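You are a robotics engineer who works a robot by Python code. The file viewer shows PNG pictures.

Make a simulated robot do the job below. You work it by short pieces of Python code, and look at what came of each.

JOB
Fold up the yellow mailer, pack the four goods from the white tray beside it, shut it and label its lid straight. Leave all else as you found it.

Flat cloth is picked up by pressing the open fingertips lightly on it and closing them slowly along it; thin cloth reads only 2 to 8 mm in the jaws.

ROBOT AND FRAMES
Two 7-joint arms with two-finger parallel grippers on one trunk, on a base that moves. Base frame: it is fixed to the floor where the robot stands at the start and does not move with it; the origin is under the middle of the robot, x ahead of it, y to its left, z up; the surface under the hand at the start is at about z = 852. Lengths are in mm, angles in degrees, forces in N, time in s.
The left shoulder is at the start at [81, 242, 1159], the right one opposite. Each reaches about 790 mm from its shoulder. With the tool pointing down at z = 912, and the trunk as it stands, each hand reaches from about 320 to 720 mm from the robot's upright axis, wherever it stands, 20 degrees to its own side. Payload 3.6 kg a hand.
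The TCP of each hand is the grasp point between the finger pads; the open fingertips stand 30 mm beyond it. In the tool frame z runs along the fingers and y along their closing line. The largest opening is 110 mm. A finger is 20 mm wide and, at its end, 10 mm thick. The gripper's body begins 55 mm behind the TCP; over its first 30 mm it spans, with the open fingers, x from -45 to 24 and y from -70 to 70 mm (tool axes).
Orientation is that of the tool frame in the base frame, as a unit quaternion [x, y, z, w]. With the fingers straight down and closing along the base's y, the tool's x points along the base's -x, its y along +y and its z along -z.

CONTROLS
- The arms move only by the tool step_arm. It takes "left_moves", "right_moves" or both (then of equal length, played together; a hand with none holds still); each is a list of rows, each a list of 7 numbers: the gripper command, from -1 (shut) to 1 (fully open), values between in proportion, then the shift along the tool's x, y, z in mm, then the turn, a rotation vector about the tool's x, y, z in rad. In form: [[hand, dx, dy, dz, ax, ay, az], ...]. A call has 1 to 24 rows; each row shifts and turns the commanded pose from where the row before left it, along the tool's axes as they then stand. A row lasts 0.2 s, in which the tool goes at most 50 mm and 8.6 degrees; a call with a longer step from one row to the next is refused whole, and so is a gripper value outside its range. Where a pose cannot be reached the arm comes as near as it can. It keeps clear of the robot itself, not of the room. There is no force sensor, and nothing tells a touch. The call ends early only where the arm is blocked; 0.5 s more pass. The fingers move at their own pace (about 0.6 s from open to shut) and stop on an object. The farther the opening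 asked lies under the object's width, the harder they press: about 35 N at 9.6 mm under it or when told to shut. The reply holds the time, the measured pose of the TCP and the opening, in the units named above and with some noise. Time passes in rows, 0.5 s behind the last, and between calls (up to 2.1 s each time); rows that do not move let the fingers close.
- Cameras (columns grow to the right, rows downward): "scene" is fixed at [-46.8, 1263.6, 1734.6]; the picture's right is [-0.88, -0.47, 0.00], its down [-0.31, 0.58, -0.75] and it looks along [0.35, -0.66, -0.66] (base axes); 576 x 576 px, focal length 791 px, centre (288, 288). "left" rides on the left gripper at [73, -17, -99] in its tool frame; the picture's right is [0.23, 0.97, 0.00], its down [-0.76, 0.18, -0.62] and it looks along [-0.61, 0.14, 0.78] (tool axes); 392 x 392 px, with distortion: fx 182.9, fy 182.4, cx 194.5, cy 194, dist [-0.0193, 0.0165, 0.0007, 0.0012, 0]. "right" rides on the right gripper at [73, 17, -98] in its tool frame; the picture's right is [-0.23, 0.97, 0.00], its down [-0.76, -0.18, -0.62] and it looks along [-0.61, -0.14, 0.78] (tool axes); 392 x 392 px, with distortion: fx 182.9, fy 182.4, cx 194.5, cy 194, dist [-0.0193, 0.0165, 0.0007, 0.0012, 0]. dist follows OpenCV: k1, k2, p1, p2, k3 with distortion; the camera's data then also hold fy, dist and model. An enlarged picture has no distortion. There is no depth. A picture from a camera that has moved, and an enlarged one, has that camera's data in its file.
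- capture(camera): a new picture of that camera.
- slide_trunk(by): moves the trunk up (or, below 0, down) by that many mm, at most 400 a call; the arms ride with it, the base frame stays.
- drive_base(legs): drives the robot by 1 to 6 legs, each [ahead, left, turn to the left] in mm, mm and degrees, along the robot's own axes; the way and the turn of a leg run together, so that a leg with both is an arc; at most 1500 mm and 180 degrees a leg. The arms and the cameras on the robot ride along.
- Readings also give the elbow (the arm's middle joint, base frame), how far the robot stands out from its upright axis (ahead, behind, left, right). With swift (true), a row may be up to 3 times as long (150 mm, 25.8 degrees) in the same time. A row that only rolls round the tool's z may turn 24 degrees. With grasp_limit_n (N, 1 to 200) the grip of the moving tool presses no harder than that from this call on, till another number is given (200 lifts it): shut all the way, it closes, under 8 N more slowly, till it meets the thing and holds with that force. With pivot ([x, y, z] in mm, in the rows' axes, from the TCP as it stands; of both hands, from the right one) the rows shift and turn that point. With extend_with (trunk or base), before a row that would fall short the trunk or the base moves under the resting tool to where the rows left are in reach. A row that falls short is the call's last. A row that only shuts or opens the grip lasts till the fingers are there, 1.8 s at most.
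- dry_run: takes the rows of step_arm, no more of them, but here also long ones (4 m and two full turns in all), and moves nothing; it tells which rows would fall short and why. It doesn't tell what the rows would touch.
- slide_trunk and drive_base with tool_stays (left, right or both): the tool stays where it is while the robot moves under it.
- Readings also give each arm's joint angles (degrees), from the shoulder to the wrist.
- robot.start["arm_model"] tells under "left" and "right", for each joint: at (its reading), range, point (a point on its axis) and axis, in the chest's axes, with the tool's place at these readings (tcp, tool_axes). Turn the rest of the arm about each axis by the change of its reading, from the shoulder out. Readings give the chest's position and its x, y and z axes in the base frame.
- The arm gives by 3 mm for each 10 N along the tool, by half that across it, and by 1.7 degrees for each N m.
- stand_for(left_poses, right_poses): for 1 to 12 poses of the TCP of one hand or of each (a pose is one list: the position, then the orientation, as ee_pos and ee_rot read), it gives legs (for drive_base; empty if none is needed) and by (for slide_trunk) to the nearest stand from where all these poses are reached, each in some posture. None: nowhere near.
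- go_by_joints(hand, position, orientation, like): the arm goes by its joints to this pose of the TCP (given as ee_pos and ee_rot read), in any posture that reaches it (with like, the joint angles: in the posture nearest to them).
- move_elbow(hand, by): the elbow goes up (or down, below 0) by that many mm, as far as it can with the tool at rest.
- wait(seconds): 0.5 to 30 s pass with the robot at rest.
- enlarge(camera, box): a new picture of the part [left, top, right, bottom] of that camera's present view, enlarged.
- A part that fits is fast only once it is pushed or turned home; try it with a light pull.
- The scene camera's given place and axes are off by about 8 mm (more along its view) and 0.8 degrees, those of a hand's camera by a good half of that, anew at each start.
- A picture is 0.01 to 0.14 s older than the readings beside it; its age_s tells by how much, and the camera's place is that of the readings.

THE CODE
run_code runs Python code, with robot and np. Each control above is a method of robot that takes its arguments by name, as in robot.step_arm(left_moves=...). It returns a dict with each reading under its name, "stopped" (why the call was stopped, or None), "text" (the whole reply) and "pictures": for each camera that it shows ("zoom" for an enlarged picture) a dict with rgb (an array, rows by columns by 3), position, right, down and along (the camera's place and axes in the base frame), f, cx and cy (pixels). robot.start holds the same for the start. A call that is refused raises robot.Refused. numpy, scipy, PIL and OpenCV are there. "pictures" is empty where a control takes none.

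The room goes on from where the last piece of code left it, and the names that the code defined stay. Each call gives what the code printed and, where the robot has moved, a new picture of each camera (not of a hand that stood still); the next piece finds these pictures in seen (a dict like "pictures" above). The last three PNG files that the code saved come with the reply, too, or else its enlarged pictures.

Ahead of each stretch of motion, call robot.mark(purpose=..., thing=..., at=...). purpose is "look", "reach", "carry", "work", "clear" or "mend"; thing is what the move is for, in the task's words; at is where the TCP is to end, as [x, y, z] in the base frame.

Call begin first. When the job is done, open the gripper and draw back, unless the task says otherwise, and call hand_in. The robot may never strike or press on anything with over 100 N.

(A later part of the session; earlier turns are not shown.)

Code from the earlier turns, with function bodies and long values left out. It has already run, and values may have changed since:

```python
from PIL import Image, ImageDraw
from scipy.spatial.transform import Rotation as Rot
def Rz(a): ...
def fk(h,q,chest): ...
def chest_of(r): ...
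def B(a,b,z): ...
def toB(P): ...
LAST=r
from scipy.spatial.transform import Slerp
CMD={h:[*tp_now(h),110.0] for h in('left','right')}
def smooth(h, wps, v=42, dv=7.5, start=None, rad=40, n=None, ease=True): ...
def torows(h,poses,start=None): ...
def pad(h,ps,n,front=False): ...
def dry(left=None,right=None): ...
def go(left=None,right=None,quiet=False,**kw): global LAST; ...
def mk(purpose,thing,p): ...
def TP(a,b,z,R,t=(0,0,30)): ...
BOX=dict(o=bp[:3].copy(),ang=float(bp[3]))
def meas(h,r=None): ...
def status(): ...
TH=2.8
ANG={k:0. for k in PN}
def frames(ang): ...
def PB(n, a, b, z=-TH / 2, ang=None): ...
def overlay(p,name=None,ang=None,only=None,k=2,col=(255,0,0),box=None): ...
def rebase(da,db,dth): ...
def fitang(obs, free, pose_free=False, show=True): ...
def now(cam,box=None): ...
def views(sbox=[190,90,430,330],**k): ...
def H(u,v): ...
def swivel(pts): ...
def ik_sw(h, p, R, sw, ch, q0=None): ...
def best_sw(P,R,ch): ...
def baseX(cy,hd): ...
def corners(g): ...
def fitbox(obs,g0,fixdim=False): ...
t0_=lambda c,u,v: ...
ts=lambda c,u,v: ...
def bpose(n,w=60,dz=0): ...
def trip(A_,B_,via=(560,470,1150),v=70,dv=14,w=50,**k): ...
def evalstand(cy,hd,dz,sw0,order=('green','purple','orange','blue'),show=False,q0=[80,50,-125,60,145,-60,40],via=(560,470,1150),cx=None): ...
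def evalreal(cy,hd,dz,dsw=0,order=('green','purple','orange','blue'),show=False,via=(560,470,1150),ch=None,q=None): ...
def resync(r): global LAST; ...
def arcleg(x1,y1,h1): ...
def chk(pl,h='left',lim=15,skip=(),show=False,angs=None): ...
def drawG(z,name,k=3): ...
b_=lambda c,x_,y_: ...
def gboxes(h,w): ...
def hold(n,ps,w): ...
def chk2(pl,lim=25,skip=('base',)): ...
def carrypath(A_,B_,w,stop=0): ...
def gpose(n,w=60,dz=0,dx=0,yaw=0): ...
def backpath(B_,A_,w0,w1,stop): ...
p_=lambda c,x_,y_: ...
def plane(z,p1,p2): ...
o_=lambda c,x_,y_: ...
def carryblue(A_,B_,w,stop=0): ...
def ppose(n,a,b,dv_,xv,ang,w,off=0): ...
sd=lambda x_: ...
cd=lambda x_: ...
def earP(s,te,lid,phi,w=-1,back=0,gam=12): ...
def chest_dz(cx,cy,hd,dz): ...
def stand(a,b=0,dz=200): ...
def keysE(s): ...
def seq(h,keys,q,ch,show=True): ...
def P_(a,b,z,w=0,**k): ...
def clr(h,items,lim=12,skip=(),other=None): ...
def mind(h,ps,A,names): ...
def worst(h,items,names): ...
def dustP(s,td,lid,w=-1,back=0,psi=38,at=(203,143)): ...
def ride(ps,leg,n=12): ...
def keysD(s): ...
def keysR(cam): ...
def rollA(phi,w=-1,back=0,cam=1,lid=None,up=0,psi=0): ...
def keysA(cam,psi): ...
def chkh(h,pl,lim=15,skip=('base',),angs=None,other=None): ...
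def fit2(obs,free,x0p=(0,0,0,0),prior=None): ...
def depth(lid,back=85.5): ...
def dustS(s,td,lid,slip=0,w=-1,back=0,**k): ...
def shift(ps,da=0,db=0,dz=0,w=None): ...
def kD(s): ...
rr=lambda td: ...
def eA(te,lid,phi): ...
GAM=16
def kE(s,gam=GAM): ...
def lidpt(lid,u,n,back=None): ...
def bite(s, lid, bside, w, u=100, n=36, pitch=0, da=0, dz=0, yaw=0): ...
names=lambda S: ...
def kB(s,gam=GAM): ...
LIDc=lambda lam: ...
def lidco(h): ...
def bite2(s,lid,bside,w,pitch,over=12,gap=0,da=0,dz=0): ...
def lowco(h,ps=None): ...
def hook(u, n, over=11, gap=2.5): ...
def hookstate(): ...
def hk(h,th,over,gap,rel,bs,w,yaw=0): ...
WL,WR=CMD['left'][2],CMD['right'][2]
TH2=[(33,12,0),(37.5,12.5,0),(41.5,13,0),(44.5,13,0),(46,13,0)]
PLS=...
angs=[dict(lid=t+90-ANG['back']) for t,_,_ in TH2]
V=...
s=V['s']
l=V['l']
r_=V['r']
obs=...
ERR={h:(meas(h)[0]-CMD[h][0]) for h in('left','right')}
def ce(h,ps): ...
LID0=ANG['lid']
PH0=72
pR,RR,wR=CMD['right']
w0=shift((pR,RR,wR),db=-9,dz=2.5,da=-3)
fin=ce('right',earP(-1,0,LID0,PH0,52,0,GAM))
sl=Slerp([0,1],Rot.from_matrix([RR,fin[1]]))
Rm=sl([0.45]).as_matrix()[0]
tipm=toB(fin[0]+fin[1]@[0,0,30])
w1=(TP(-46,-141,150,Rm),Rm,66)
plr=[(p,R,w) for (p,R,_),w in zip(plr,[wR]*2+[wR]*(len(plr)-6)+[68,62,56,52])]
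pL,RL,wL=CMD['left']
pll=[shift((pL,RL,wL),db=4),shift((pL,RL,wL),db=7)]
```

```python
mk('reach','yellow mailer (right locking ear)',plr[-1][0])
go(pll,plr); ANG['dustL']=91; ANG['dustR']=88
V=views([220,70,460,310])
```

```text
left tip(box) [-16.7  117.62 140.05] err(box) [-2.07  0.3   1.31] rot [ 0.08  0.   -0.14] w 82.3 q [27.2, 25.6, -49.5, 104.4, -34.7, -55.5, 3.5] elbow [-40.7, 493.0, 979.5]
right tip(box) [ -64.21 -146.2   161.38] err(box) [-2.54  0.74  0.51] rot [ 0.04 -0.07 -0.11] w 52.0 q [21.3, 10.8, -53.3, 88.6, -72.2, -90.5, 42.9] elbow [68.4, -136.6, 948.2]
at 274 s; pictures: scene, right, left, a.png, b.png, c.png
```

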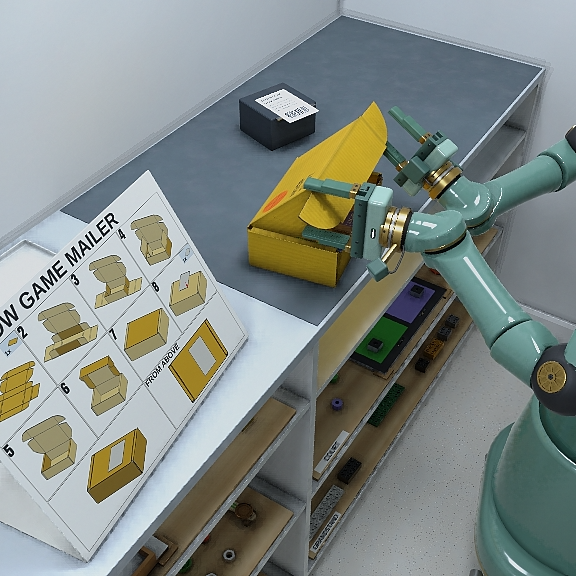

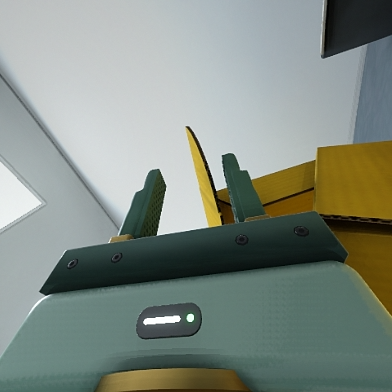

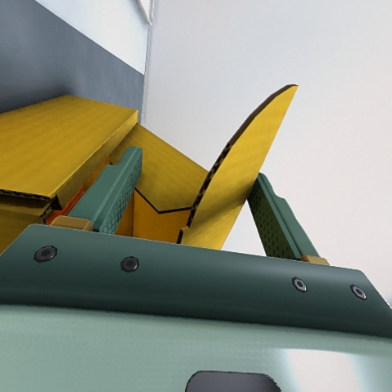

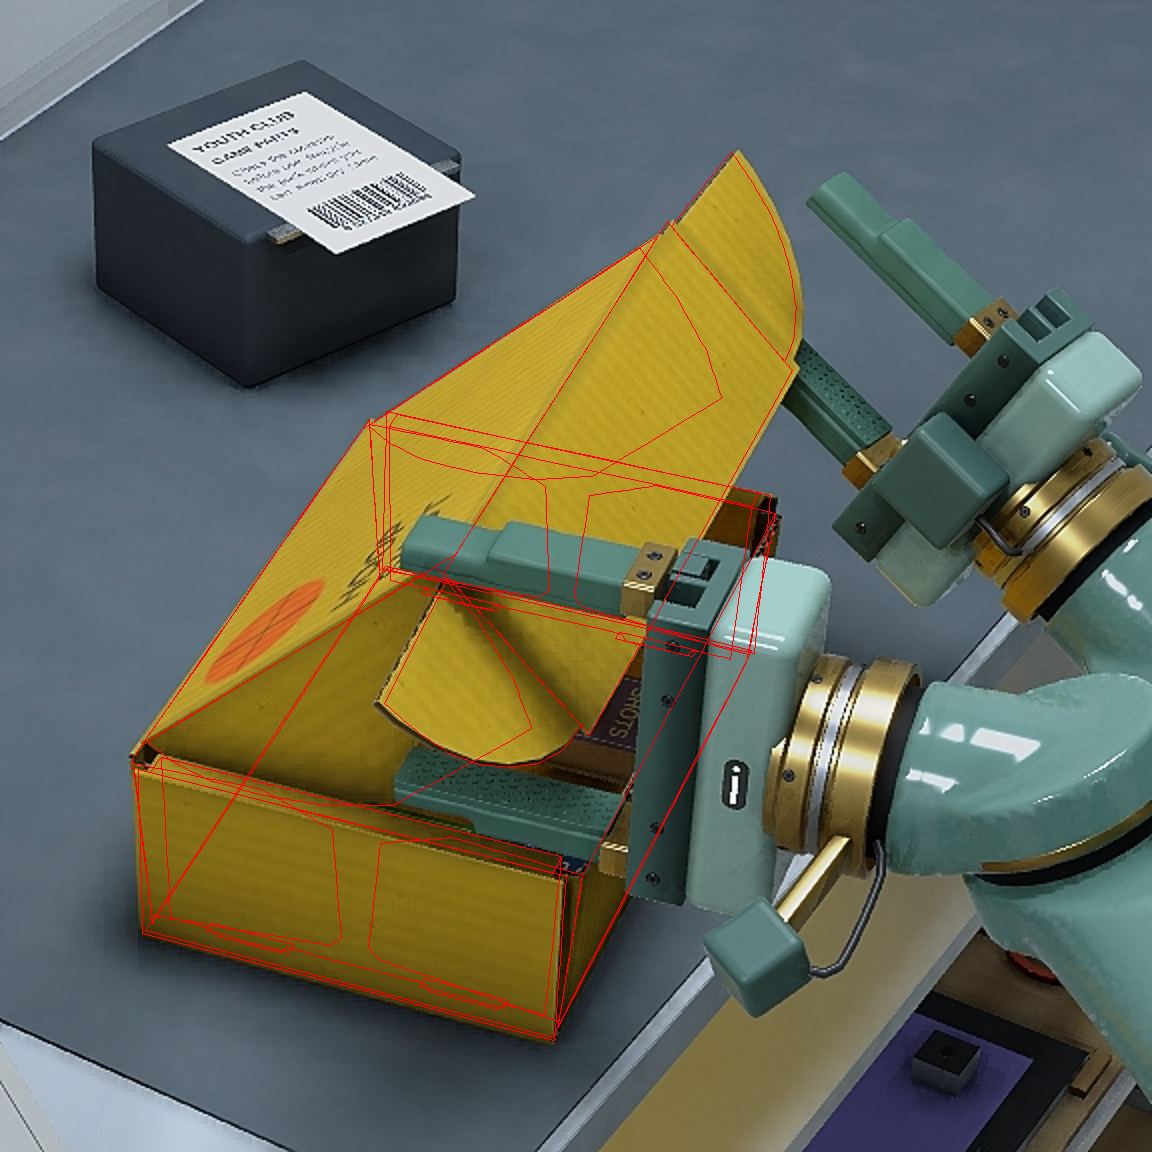

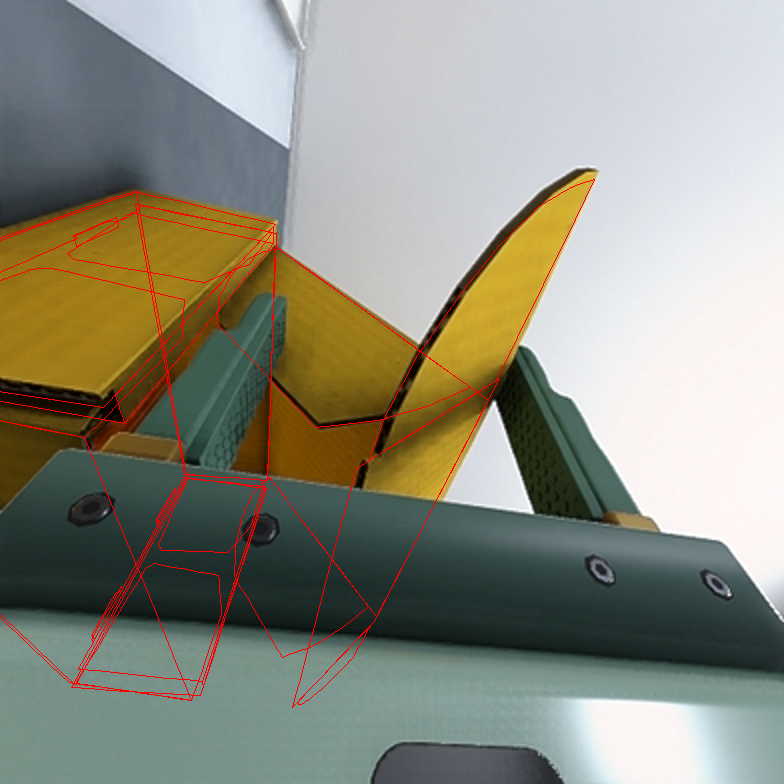

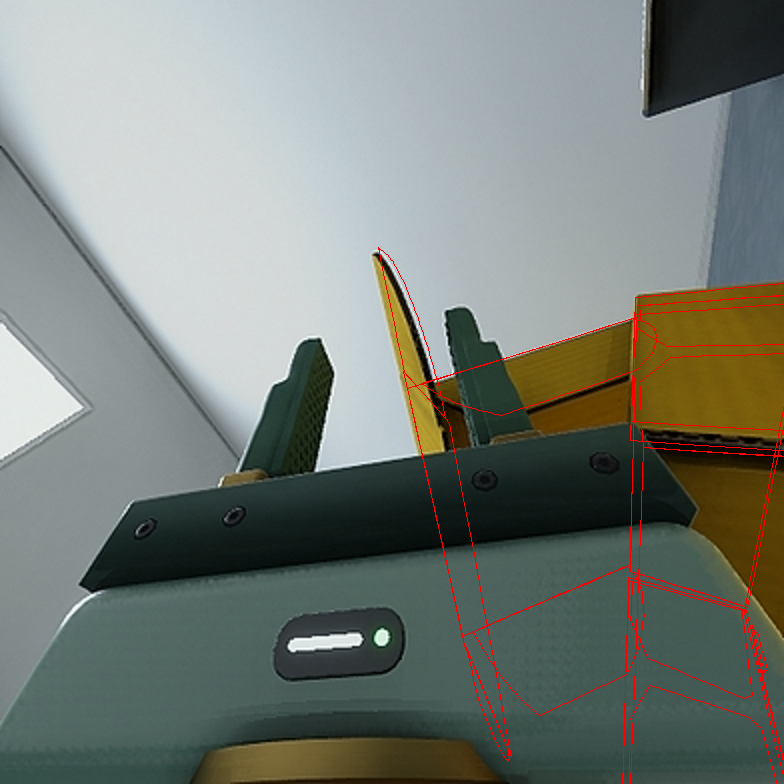

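```python
rebase(0,1.2,0); ANG['lid']=50; LID0=50
ERR={h:(meas(h)[0]-CMD[h][0]) for h in('left','right')}
plr=[ce('right',earP(-1,0,LID0,PH0,w,0,GAM)) for w in(38,24,12,-1,-1)]
mk('reach','yellow mailer (right locking ear)',plr[-1][0])
go(right=plr); ANG['flap']=PH0
V=views([220,70,460,310])
```

```text
left tip(box) [-16.41 116.91 139.96] err(box) [-1.79  0.76  1.2 ] rot [ 0.11 -0.03 -0.08] w 82.3 q [27.2, 25.6, -49.4, 104.3, -34.7, -55.5, 3.6] elbow [-40.7, 493.0, 979.5]
right tip(box) [ -63.09 -147.46  161.59] err(box) [-2.32  0.29 -0.16] rot [-0.19 -0.28 -0.11] w 1.9 q [21.4, 10.9, -53.2, 88.8, -71.9, -90.2, 42.3] elbow [68.4, -136.6, 948.2]
at 275 s; pictures: scene, right, a.png, b.png, c.png
```

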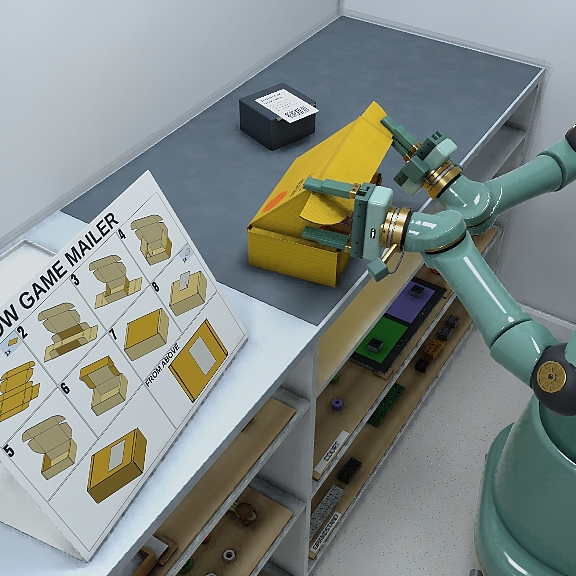

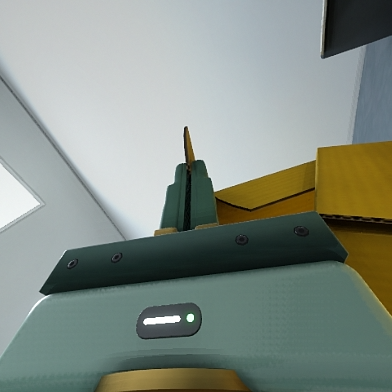

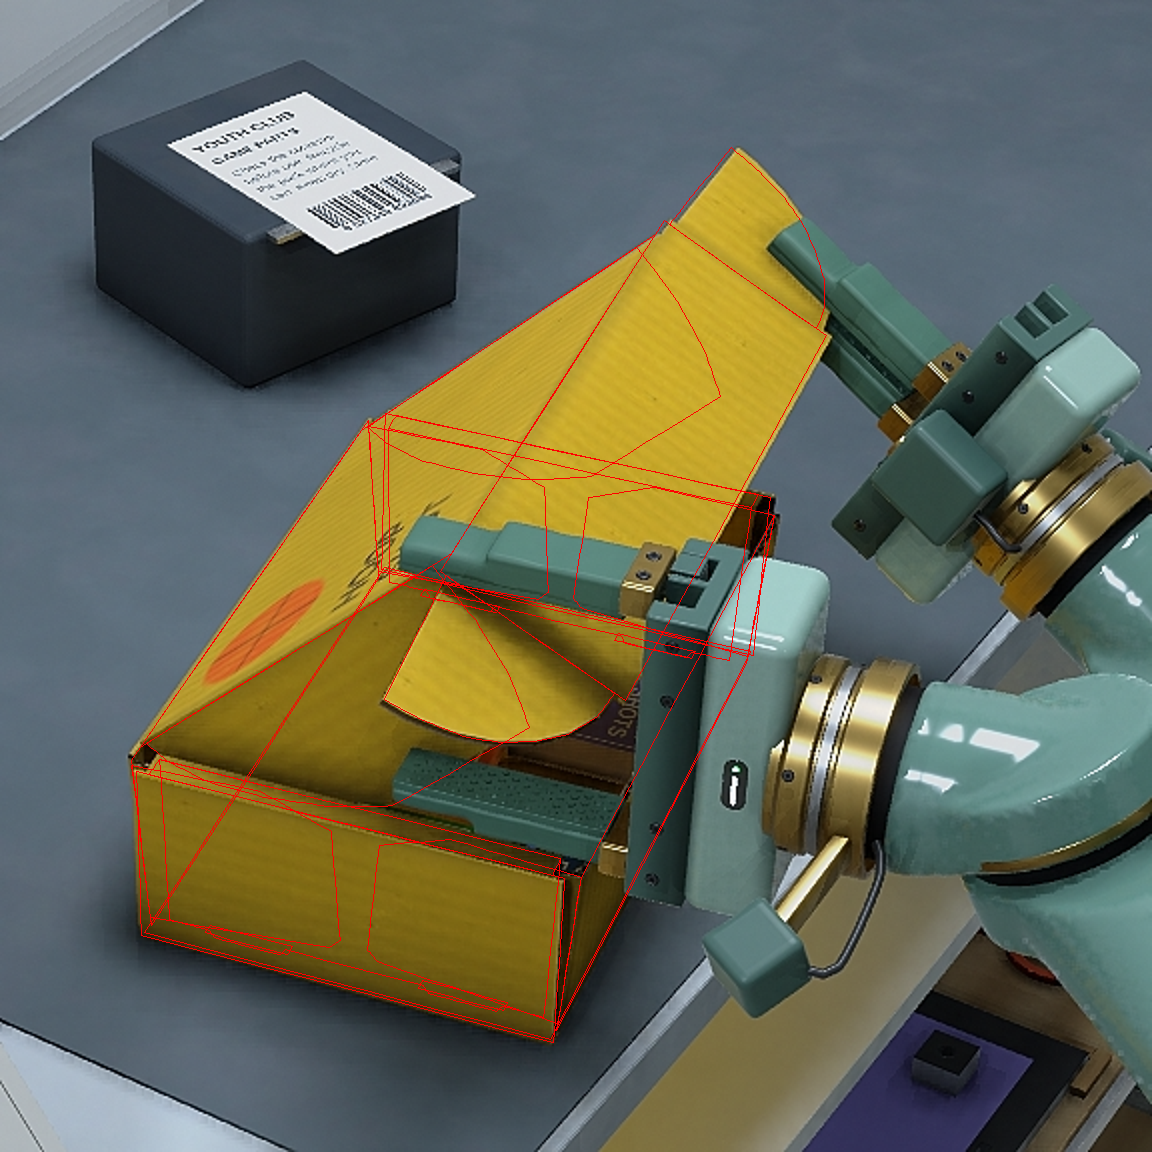

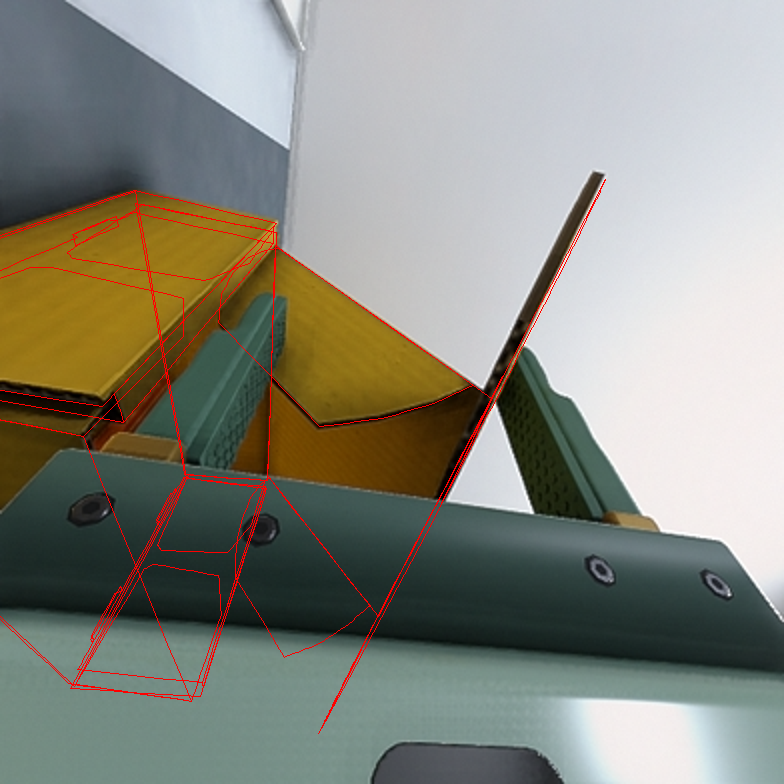

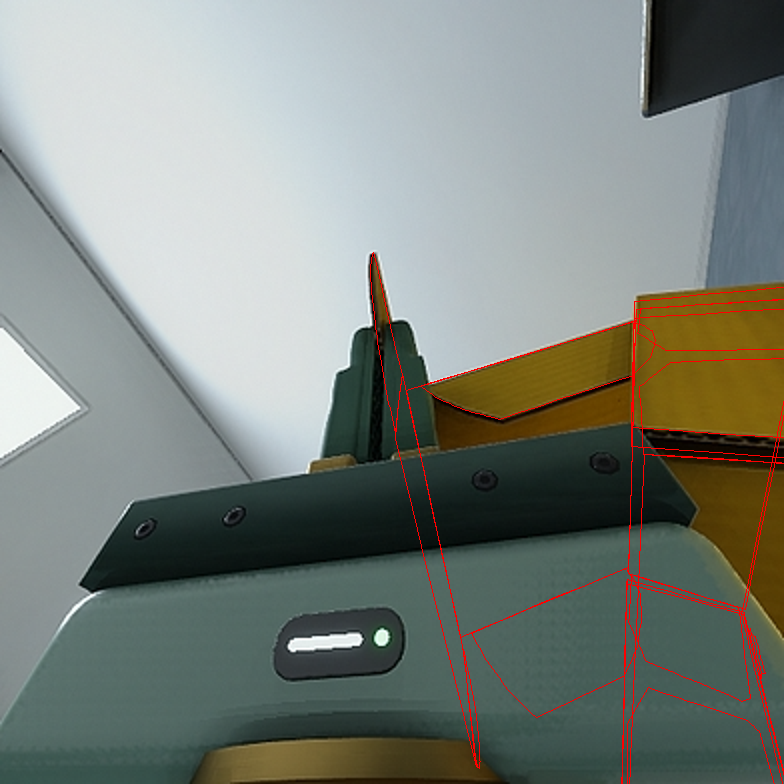

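```python
ERR['left']=Rz(BOX['ang'])@np.array([-1.9,0.6,0.4])
pL,RL,wL=CMD['left']
w0=shift((pL,RL,wL),db=9,dz=4.5,da=-3)
fin=ce('left',earP(1,0,LID0,PH0,26,0,GAM))
sl=Slerp([0,1],Rot.from_matrix([RL,fin[1]])); Rm=sl([0.45]).as_matrix()[0]
w1=(TP(-46,141,150,Rm),Rm,66)
pll=smooth('left',[w0,w1,fin],v=14,dv=6,rad=6)
pll=[(p,R,w) for (p,R,_),w in zip(pll,[wL]*(len(pll)-6)+[78,72,62,50,38,26])]
print([ (i,{k:v for k,v in worst('left',[(p_,{})],['flap','cherryL','lid','front','outerL','dustL','bench']).items() if v[0]<12}) for i,p_ in enumerate(pll)])
chkh('left',pll,lim=0)
if dry(pll):
    mk('reach','yellow mailer (left locking ear)',pll[-1][0])
    go(pll); ANG['dustL']=88
    V=views([220,70,460,310])
```

```text
[(0, {'flap': (1, 'tip+'), 'cherryL': (2, 'tip+'), 'lid': (4, 'tip+'), 'dustL': (4, 'tip-')}), (1, {'flap': (5, 'tip+'), 'cherryL': (6, 'tip+'), 'dustL': (11, 'tip-')}), (2, {'cherryL': (11, 'tip+')}), (3, {}), (4, {}), (5, {}), (6, {}), (7, {'cherryL': (10, 'tip+')})]
left rows 8 ik err 0.1 board 215 margins [ 85.  39.  98.  39.  84.  91. 128.] min|j6| 55.0 end q [ 19.  16. -46.  92. -80. -73.  44.] elbow [-476.  263.   94.]
left close: {}
dry 8 every row is in reach
left tip(box) [-62.47 146.75 161.82] err(box) [-1.18  0.51  0.1 ] rot [ 0.03 -0.02 -0.36] w 25.6 q [18.9, 16.5, -46.3, 92.2, -79.4, -72.7, 44.1] elbow [-64.7, 438.2, 949.6]
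right tip(box) [ -62.71 -147.32  161.76] err(box) [-1.93  0.45  0.02] rot [-0.08 -0.31 -0.1 ] w 1.9 q [21.5, 10.9, -53.2, 88.7, -72.0, -90.3, 42.5] elbow [66.7, -133.2, 946.4]
at 277 s; pictures: scene, left, a.png, b.png, c.png
```

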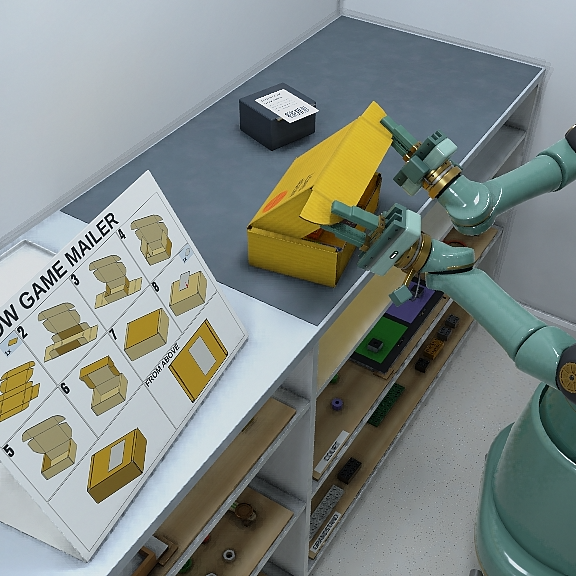

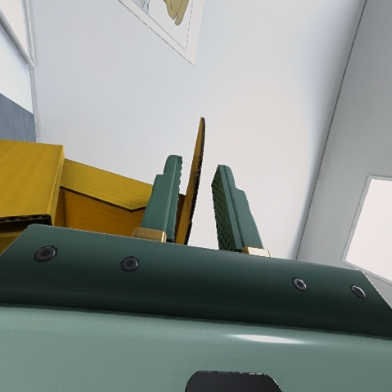

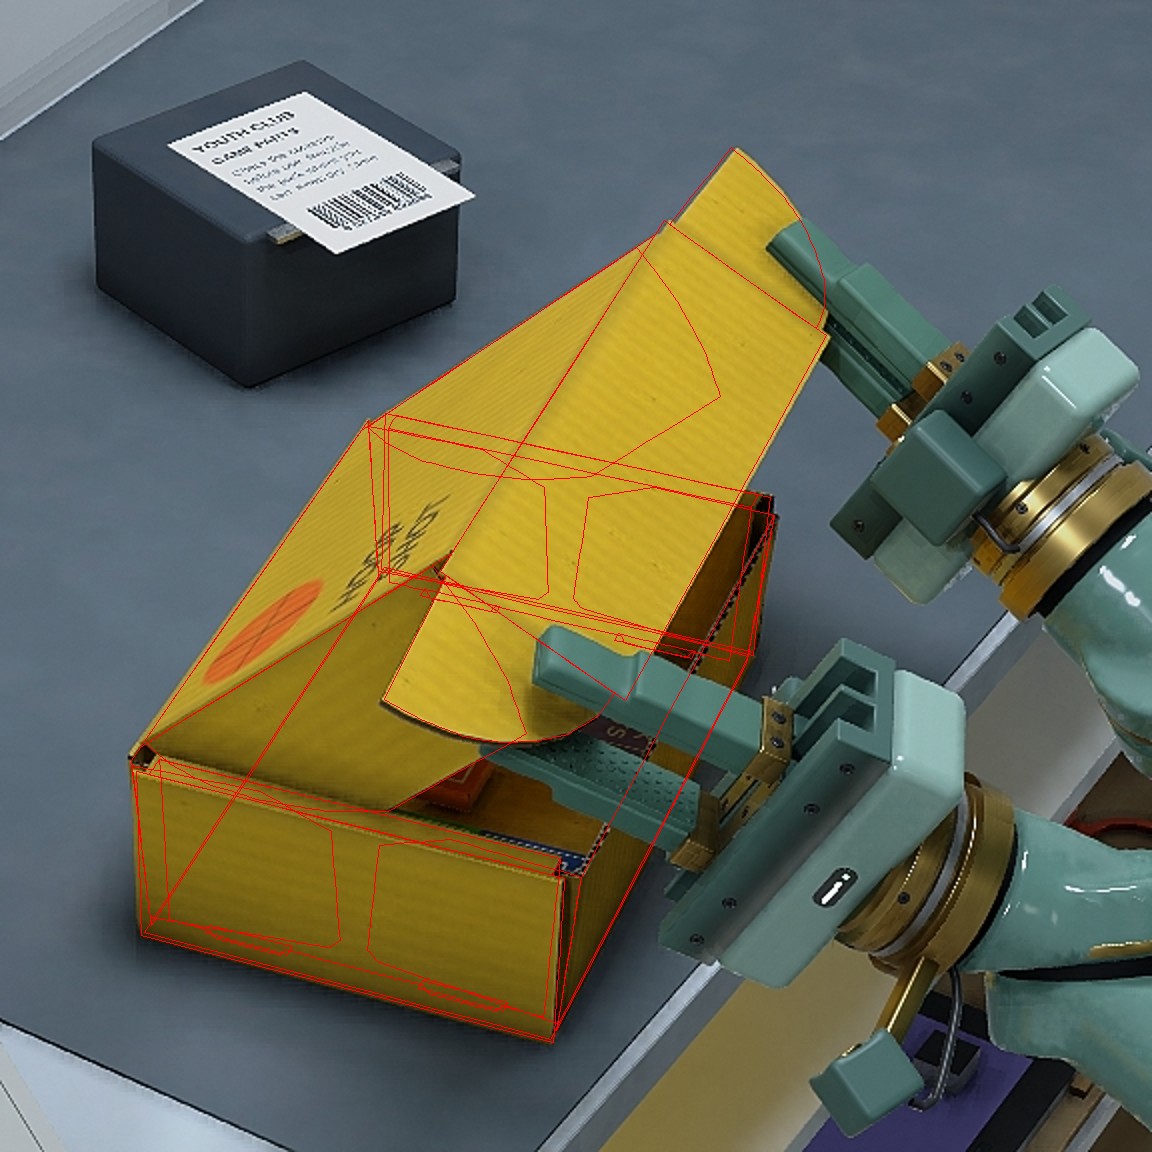

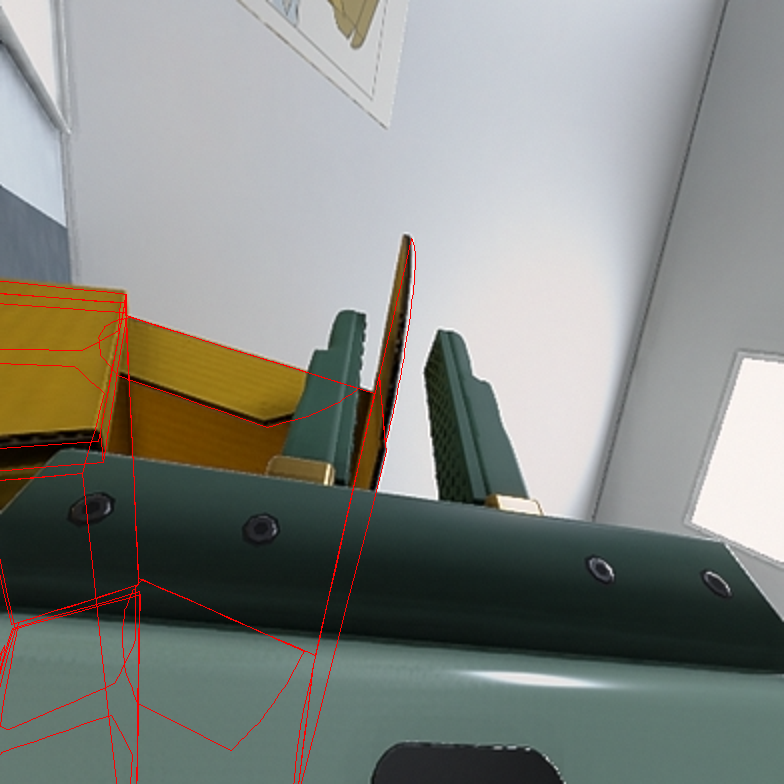

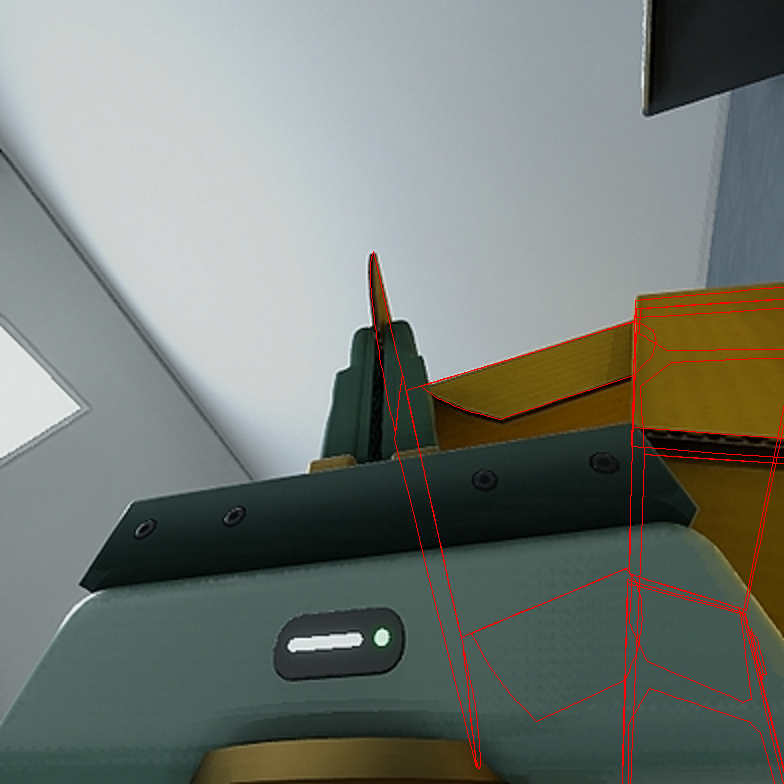

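```python
def eP(h,te,th,al,w=-1,back=0,bk=None,da=0,db=0,dz=0):
    s_=1 if h=='left' else -1; bk=ANG['back'] if bk is None else bk; n='cherryL' if s_>0 else 'cherryR'; gam=GAM
    q=ppose(n,343+back*cd(gam),s_*(147-back*sd(gam)),(-cd(gam),s_*sd(gam)),(sd(gam),s_*cd(gam)),{n:te,'back':bk,'lid':th+90-bk,'flap':al+90-th},w)
    return shift(q,da,db,dz)
def eAng(te,th,al,bk=None):
    bk=ANG['back'] if bk is None else bk; return dict(cherryL=te,cherryR=te,back=bk,lid=th+90-bk,flap=al+90-th)
EK=[(0,45.4,27.4),(22,48,15),(45,52,4),(68,56,-6),(90,60,-15),(90,70,-10),(90,78,2),(90,84,14),(90,86,20)]
for k in EK:
    A=eAng(*k); print(k,'eartip',PB('cherryL',310.5,184.3,ang=dict(ANG,**A)).round(),[{n:'%d%s'%v for n,v in worst(h,[(eP(h,*k),A)],['bench','front','outer'+h[0].upper(),'dust'+h[0].upper()]).items() if v[0]<30} for h in('left','right')])
ch=chest_of(LAST)
for h in('left','right'):
    q0=np.array(LAST[h+'_joint angles'],float); p,R,pts,_=fk(h,q0,ch); sw0=swivel(pts); print(h,'swivel',round(sw0),pts[3][2].round())
    K=[('E%d'%i if i in(4,6,7,8) else '',eP(h,*k)) for i,k in enumerate(EK)]
    seq(h,K,q0,ch)
    q,c,pts=ik_sw(h,p,R,np.sign(sw0)*135,ch,q0); print(' swivel 135 elbow z',pts[3][2].round()); seq(h,K,q,ch)
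```

```text
(0, 45.4, 27.4) eartip [-34. 184. 177.] [{'front': '16body', 'outerL': '24body'}, {'front': '16body', 'outerR': '24body'}]
(22, 48, 15) eartip [-33. 180. 149.] [{'dustL': '29tip-'}, {'dustR': '29tip+'}]
(45, 52, 4) eartip [-44. 165. 120.] [{}, {}]
(68, 56, -6) eartip [-60. 143.  98.] [{}, {}]
(90, 60, -15) eartip [-76. 118.  87.] [{}, {}]
(90, 70, -10) eartip [-82. 118.  60.] [{}, {}]
(90, 78, 2) eartip [-74. 118.  37.] [{'front': '26tip-', 'outerL': '29tip+'}, {'front': '26tip+', 'outerR': '29tip-'}]
(90, 84, 14) eartip [-63. 118.  22.] [{'front': '21tip-', 'outerL': '24tip+'}, {'front': '21tip+', 'outerR': '24tip-'}]
(90, 86, 20) eartip [-57. 118.  18.] [{'front': '19tip-', 'outerL': '21tip+'}, {'bench': '20body', 'front': '19tip+', 'outerR': '21tip-'}]
left swivel 150 950.0
l E4 e 0.0 [  7.  -6. -16. 128.  11. -86.  31.] elbow [-521.  153.   78.] wrist [-286.  118.  244.] board 226 min|j6| 62 dq 7
l E6 e 0.2 [ -6.   3. -20. 118. -18. -39.  37.] elbow [-597.  193.   76.] wrist [-322.  118.  126.] board 268 min|j6| 38 dq 15
l E7 e 0.0 [-10.  -9.  -9. 105. -48.  -4.  39.] elbow [-611.  135.   83.] wrist [-323.  118.   58.] board 253 min|j6| 4 dq 19
l E8 e 0.2 [ -9. -19.   2.  98. -59.  17.  32.] elbow [-599.   85.   94.] wrist [-319.  118.   26.] board 247 min|j6| 17 dq 0
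 swivel 135 elbow z 972.0
l E4 e 0.0 [ 13.   9. -26. 128.  15. -90.  50.] elbow [-498.  231.   82.] wrist [-286.  118.  244.] board 226 min|j6| 77 dq 5
l E6 e 0.2 [  1.  16. -31. 118. -25. -49.  62.] elbow [-568.  263.   82.] wrist [-322.  118.  126.] board 268 min|j6| 49 dq 15
l E7 e 0.0 [ -5.   8. -24. 105. -70. -24.  85.] elbow [-594.  219.   77.] wrist [-323.  118.   58.] board 253 min|j6| 24 dq 27
l E8 e 0.2 [  -3.    8.  -25.   98. -101.  -26.  117.] elbow [-586.  220.   76.] wrist [-319.  118.   26.] board 247 min|j6| 26 dq 0
right swivel -153 948.0
r E4 e 0.0 [  4. -13. -25. 126.  -9. -86.  41.] elbow [-511. -208.   85.] wrist [-286. -118.  244.] board 395 min|j6| 79 dq 4
r E6 e 0.1 [ -5.   0. -31. 115. -42. -52.  63.] elbow [-556. -280.   75.] wrist [-321. -118.  127.] board 432 min|j6| 52 dq 13
r E7 e 0.1 [ -5.   1. -31. 102. -78. -40.  94.] elbow [-560. -285.   76.] wrist [-323. -118.   58.] board 423 min|j6| 40 dq 19
r E8 e 0.2 [ -3.   2. -32.  95. -93. -44. 113.] elbow [-547. -291.   74.] wrist [-319. -118.   26.] board 419 min|j6| 43 dq 0
 swivel 135 elbow z 973.0
r E4 e 0.0 [ 13.   2. -35. 126.   1. -99.  62.] elbow [-460. -281.   80.] wrist [-286. -118.  244.] board 395 min|j6| 96 dq 4
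r E6 e 0.1 [  7.  15. -46. 115. -33. -72.  84.] elbow [-492. -348.   80.] wrist [-321. -118.  127.] board 432 min|j6| 71 dq 12
r E7 e 0.1 [  7.  16. -50. 102. -58. -65. 105.] elbow [-493. -352.   81.] wrist [-323. -118.   58.] board 423 min|j6| 64 dq 12
r E8 e 0.1 [  8.  15. -51.  95. -69. -65. 117.] elbow [-487. -348.   81.] wrist [-319. -118.   26.] board 419 min|j6| 65 dq 0
at 277 s; pictures: none, as the robot has not moved
```

```python
mk('reach','yellow mailer (left locking ear)',CMD['left'][0])
cl,cr=list(CMD['left']),list(CMD['right'])
r=robot.move_elbow(hand='left',by=45); LAST=r; print(r['stopped']); status()
```

```text
None
left tip(box) [-62.53 146.88 162.12] err(box) [-1.23  0.62  0.39] rot [ 0.07 -0.03 -0.28] w 25.6 q [34.7, 25.6, -70.3, 92.0, -53.4, -96.5, 52.9] elbow [-13.4, 491.3, 990.2]
right tip(box) [ -63.12 -147.46  161.72] err(box) [-2.31  0.32 -0.07] rot [-0.12 -0.4  -0.14] w 1.9 q [21.4, 10.9, -53.2, 88.6, -72.0, -90.3, 42.6] elbow [67.2, -132.5, 948.8]
at 278 s; pictures: scene
```

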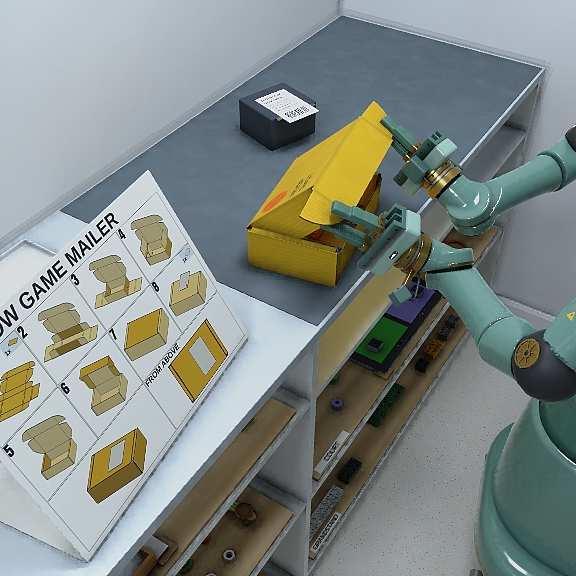

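```python
p,R,_=CMD['left']; go([(p,R,-1)]*2)
z1=now('scene',[290,175,360,245]); z2=now('scene',[345,90,415,160]); z3=now('left',[150,100,250,200]); z4=now('right',[140,105,240,205])
overlay(z1,'a.png',only=['cherry','flap']); overlay(z2,'b.png',only=['cherry','flap'])
im=Image.new('RGB',(1568,784)); im.paste(overlay(z3,only=['cherry']),(0,0)); im.paste(overlay(z4,only=['cherry']),(784,0)); im.save('c.png')
```

```text
left tip(box) [-63.3  146.75 161.73] err(box) [-1.98  0.49 -0.05] rot [ 0.06 -0.15 -0.28] w 2.1 q [34.5, 25.5, -70.2, 91.9, -53.7, -96.5, 53.0] elbow [-14.4, 491.1, 989.1]
right tip(box) [ -63.07 -147.32  161.91] err(box) [-2.31  0.42  0.18] rot [-0.05 -0.26 -0.03] w 1.9 q [21.4, 10.9, -53.2, 88.8, -71.8, -90.2, 42.4] elbow [67.2, -132.5, 948.8]
at 279 s; pictures: scene, left, a.png, b.png, c.png
```

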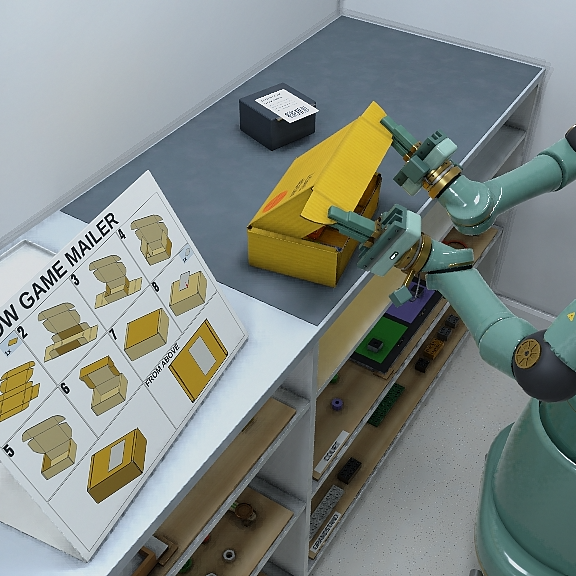

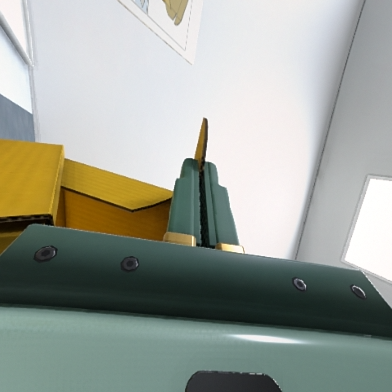

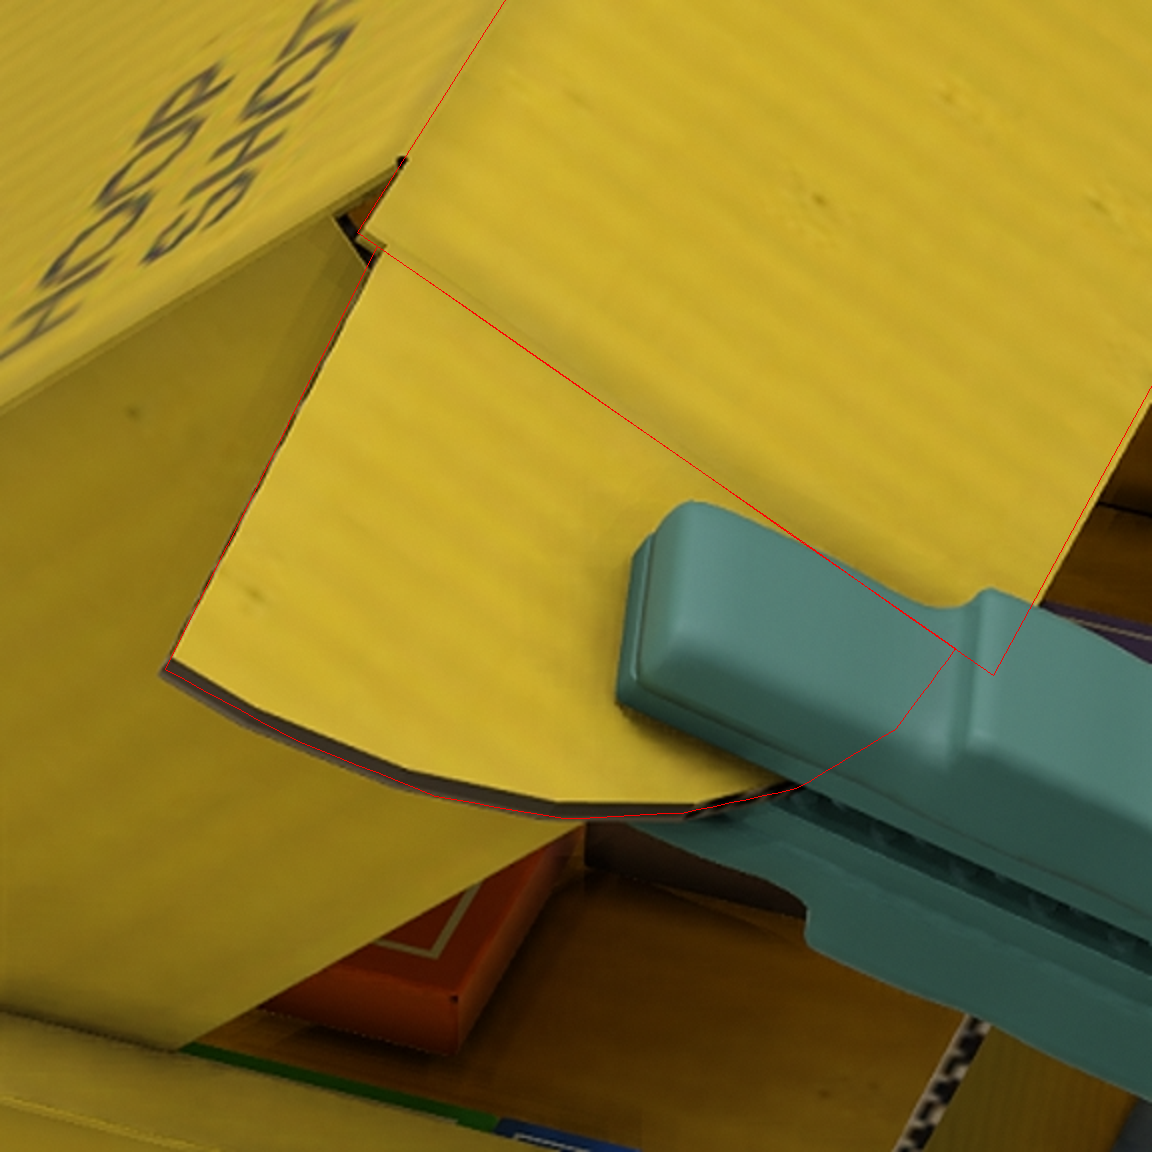

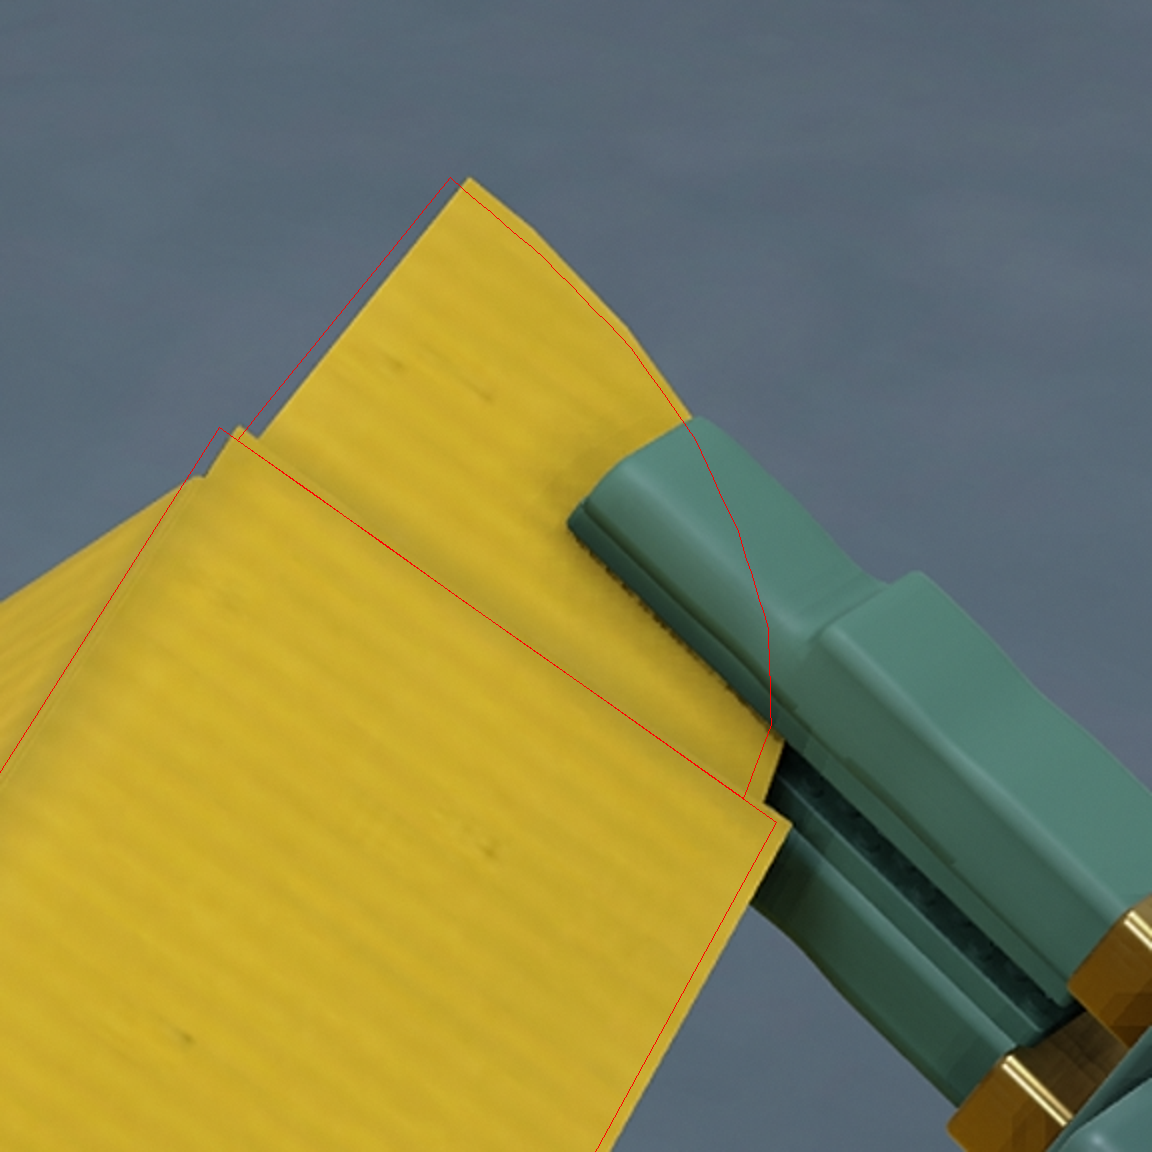

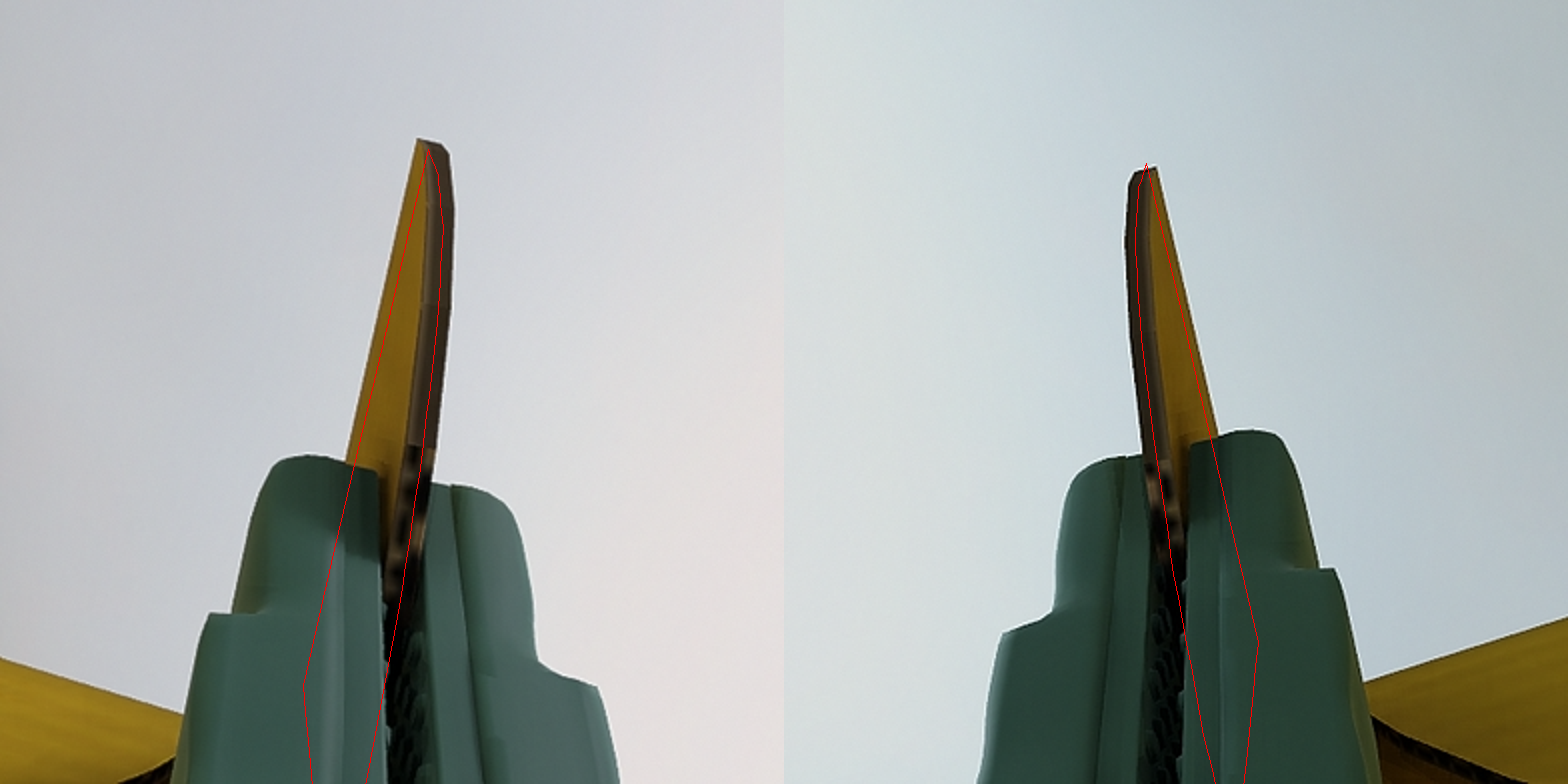

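```python
rebase(-0.5,0.6,0); BOX['ang']-=0.25
K0=(0,45.4,27.4)
def earF(h,k,bk=None):
    n='cherryL' if h=='left' else 'cherryR'; Rm_,t_=frames(dict(ANG,**eAng(*k,bk=bk)))[n]; return B(*t_),Rz(BOX['ang'])@Rm_
GR={}; ERRR={}
for h in('left','right'):
    p,R=meas(h); t_,Re=earF(h,K0); R0=eP(h,*K0)[1]
    GR[h]=(Re.T@(p+R@[0,0,18]-t_),Re.T@R0); ERR[h]=p+R@[0,0,18]-(CMD[h][0]+CMD[h][1]@[0,0,18]); GR[h][0][2]=-TH/2
    print(h,GR[h][0].round(1),(ERR[h]@Rz(BOX['ang'])).round(1))
def eC(h,k,w=-1,bk=None,da=0,db=0,dz=0,back=0):
    t_,Re=earF(h,k,bk); R=Re@GR[h][1]; return shift((t_+Re@GR[h][0]-R@[0,0,18+back]-ERR[h],R,w),da,db,dz)
def kpath(keys,n,ease=True):
    K=np.array(keys,float); d=np.r_[0,np.cumsum(np.sqrt((np.diff(K[:,0]))**2+(np.diff(K[:,2]))**2+(0.8*np.diff(K[:,1]))**2))]
    wt=np.ones(n)
    if ease: wt[0]=0.6; wt[-2]=0.75; wt[-1]=0.4
    t=np.cumsum(wt)/wt.sum()*d[-1]; return [tuple(np.interp(x,d,K[:,j]) for j in range(K.shape[1])) for x in t]
KS=kpath([K0,(14,47,17),(40,51,5),(66,56,-6),(90,60,-15)],15)
PLS={h:[eC(h,k) for k in KS] for h in GR}; angs=[eAng(*k) for k in KS]
for h in PLS: chkh(h,PLS[h],lim=14,angs=angs,skip=('base','cherryL','cherryR'),other=PLS['right' if h=='left' else 'left']); print(np.round(torows(h,PLS[h])[0],2))
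if dry(PLS['left'],PLS['right']):
    mk('work','yellow mailer (locking ears)',PLS['left'][-1][0])
    go(PLS['left'],PLS['right']); ANG.update(angs[-1]); KN=KS[-1]
    V=views([230,90,450,310])
```

```text
left [354.8 142.6  -1.4] [-2.   0.4 -0. ]
right [ 353.4 -144.9   -1.4] [-2.3  0.4  0.3]
left rows 15 ik err 0.1 board 231 margins [ 85.  42.  78.  17. 113.  70. 109.] min|j6| 86.0 end q [ 19.  19. -33. 127.  19. -93.  63.] elbow [-475.  281.  101.]
left close: {('flap', 'tip+'): (9.9, 13), ('flap', 'shank+'): (5.0, 14), ('flap', 'tip-'): (9.9, 13), ('flap', 'shank-'): (5.0, 14)}
[-1.    0.32  1.83 -0.99  0.06 -0.   -0.05]
right rows 15 ik err 0.2 board 398 margins [ 70.  10.  95.  19.  95.  76. 131.] min|j6| 80.0 end q [  4. -13. -25. 125.  -9. -85.  41.] elbow [-510. -209.   87.]
right close: {('flap', 'tip+'): (12.4, 14), ('flap', 'shank+'): (6.9, 14), ('flap', 'tip-'): (12.4, 14), ('flap', 'shank-'): (6.9, 14)}
[-1.    0.17 -2.16 -1.   -0.06  0.01  0.04]
dry 15 every row is in reach
left tip(box) [-97.81 117.69 133.08] err(box) [-2.13 -0.23  0.85] rot [-0.09  0.04 -0.13] w 2.1 q [19.2, 19.5, -33.7, 128.1, 19.6, -93.5, 63.8] elbow [-66.6, 459.9, 957.0]
right tip(box) [ -96.97 -118.46  128.95] err(box) [-2.5   0.42 -0.5 ] rot [ 0.04 -0.23 -0.18] w 1.9 q [8.9, -4.0, -31.2, 125.4, -4.6, -92.9, 54.2] elbow [-7.7, -72.7, 935.7]
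at 283 s; pictures: scene, right, left, a.png, b.png, c.png
```

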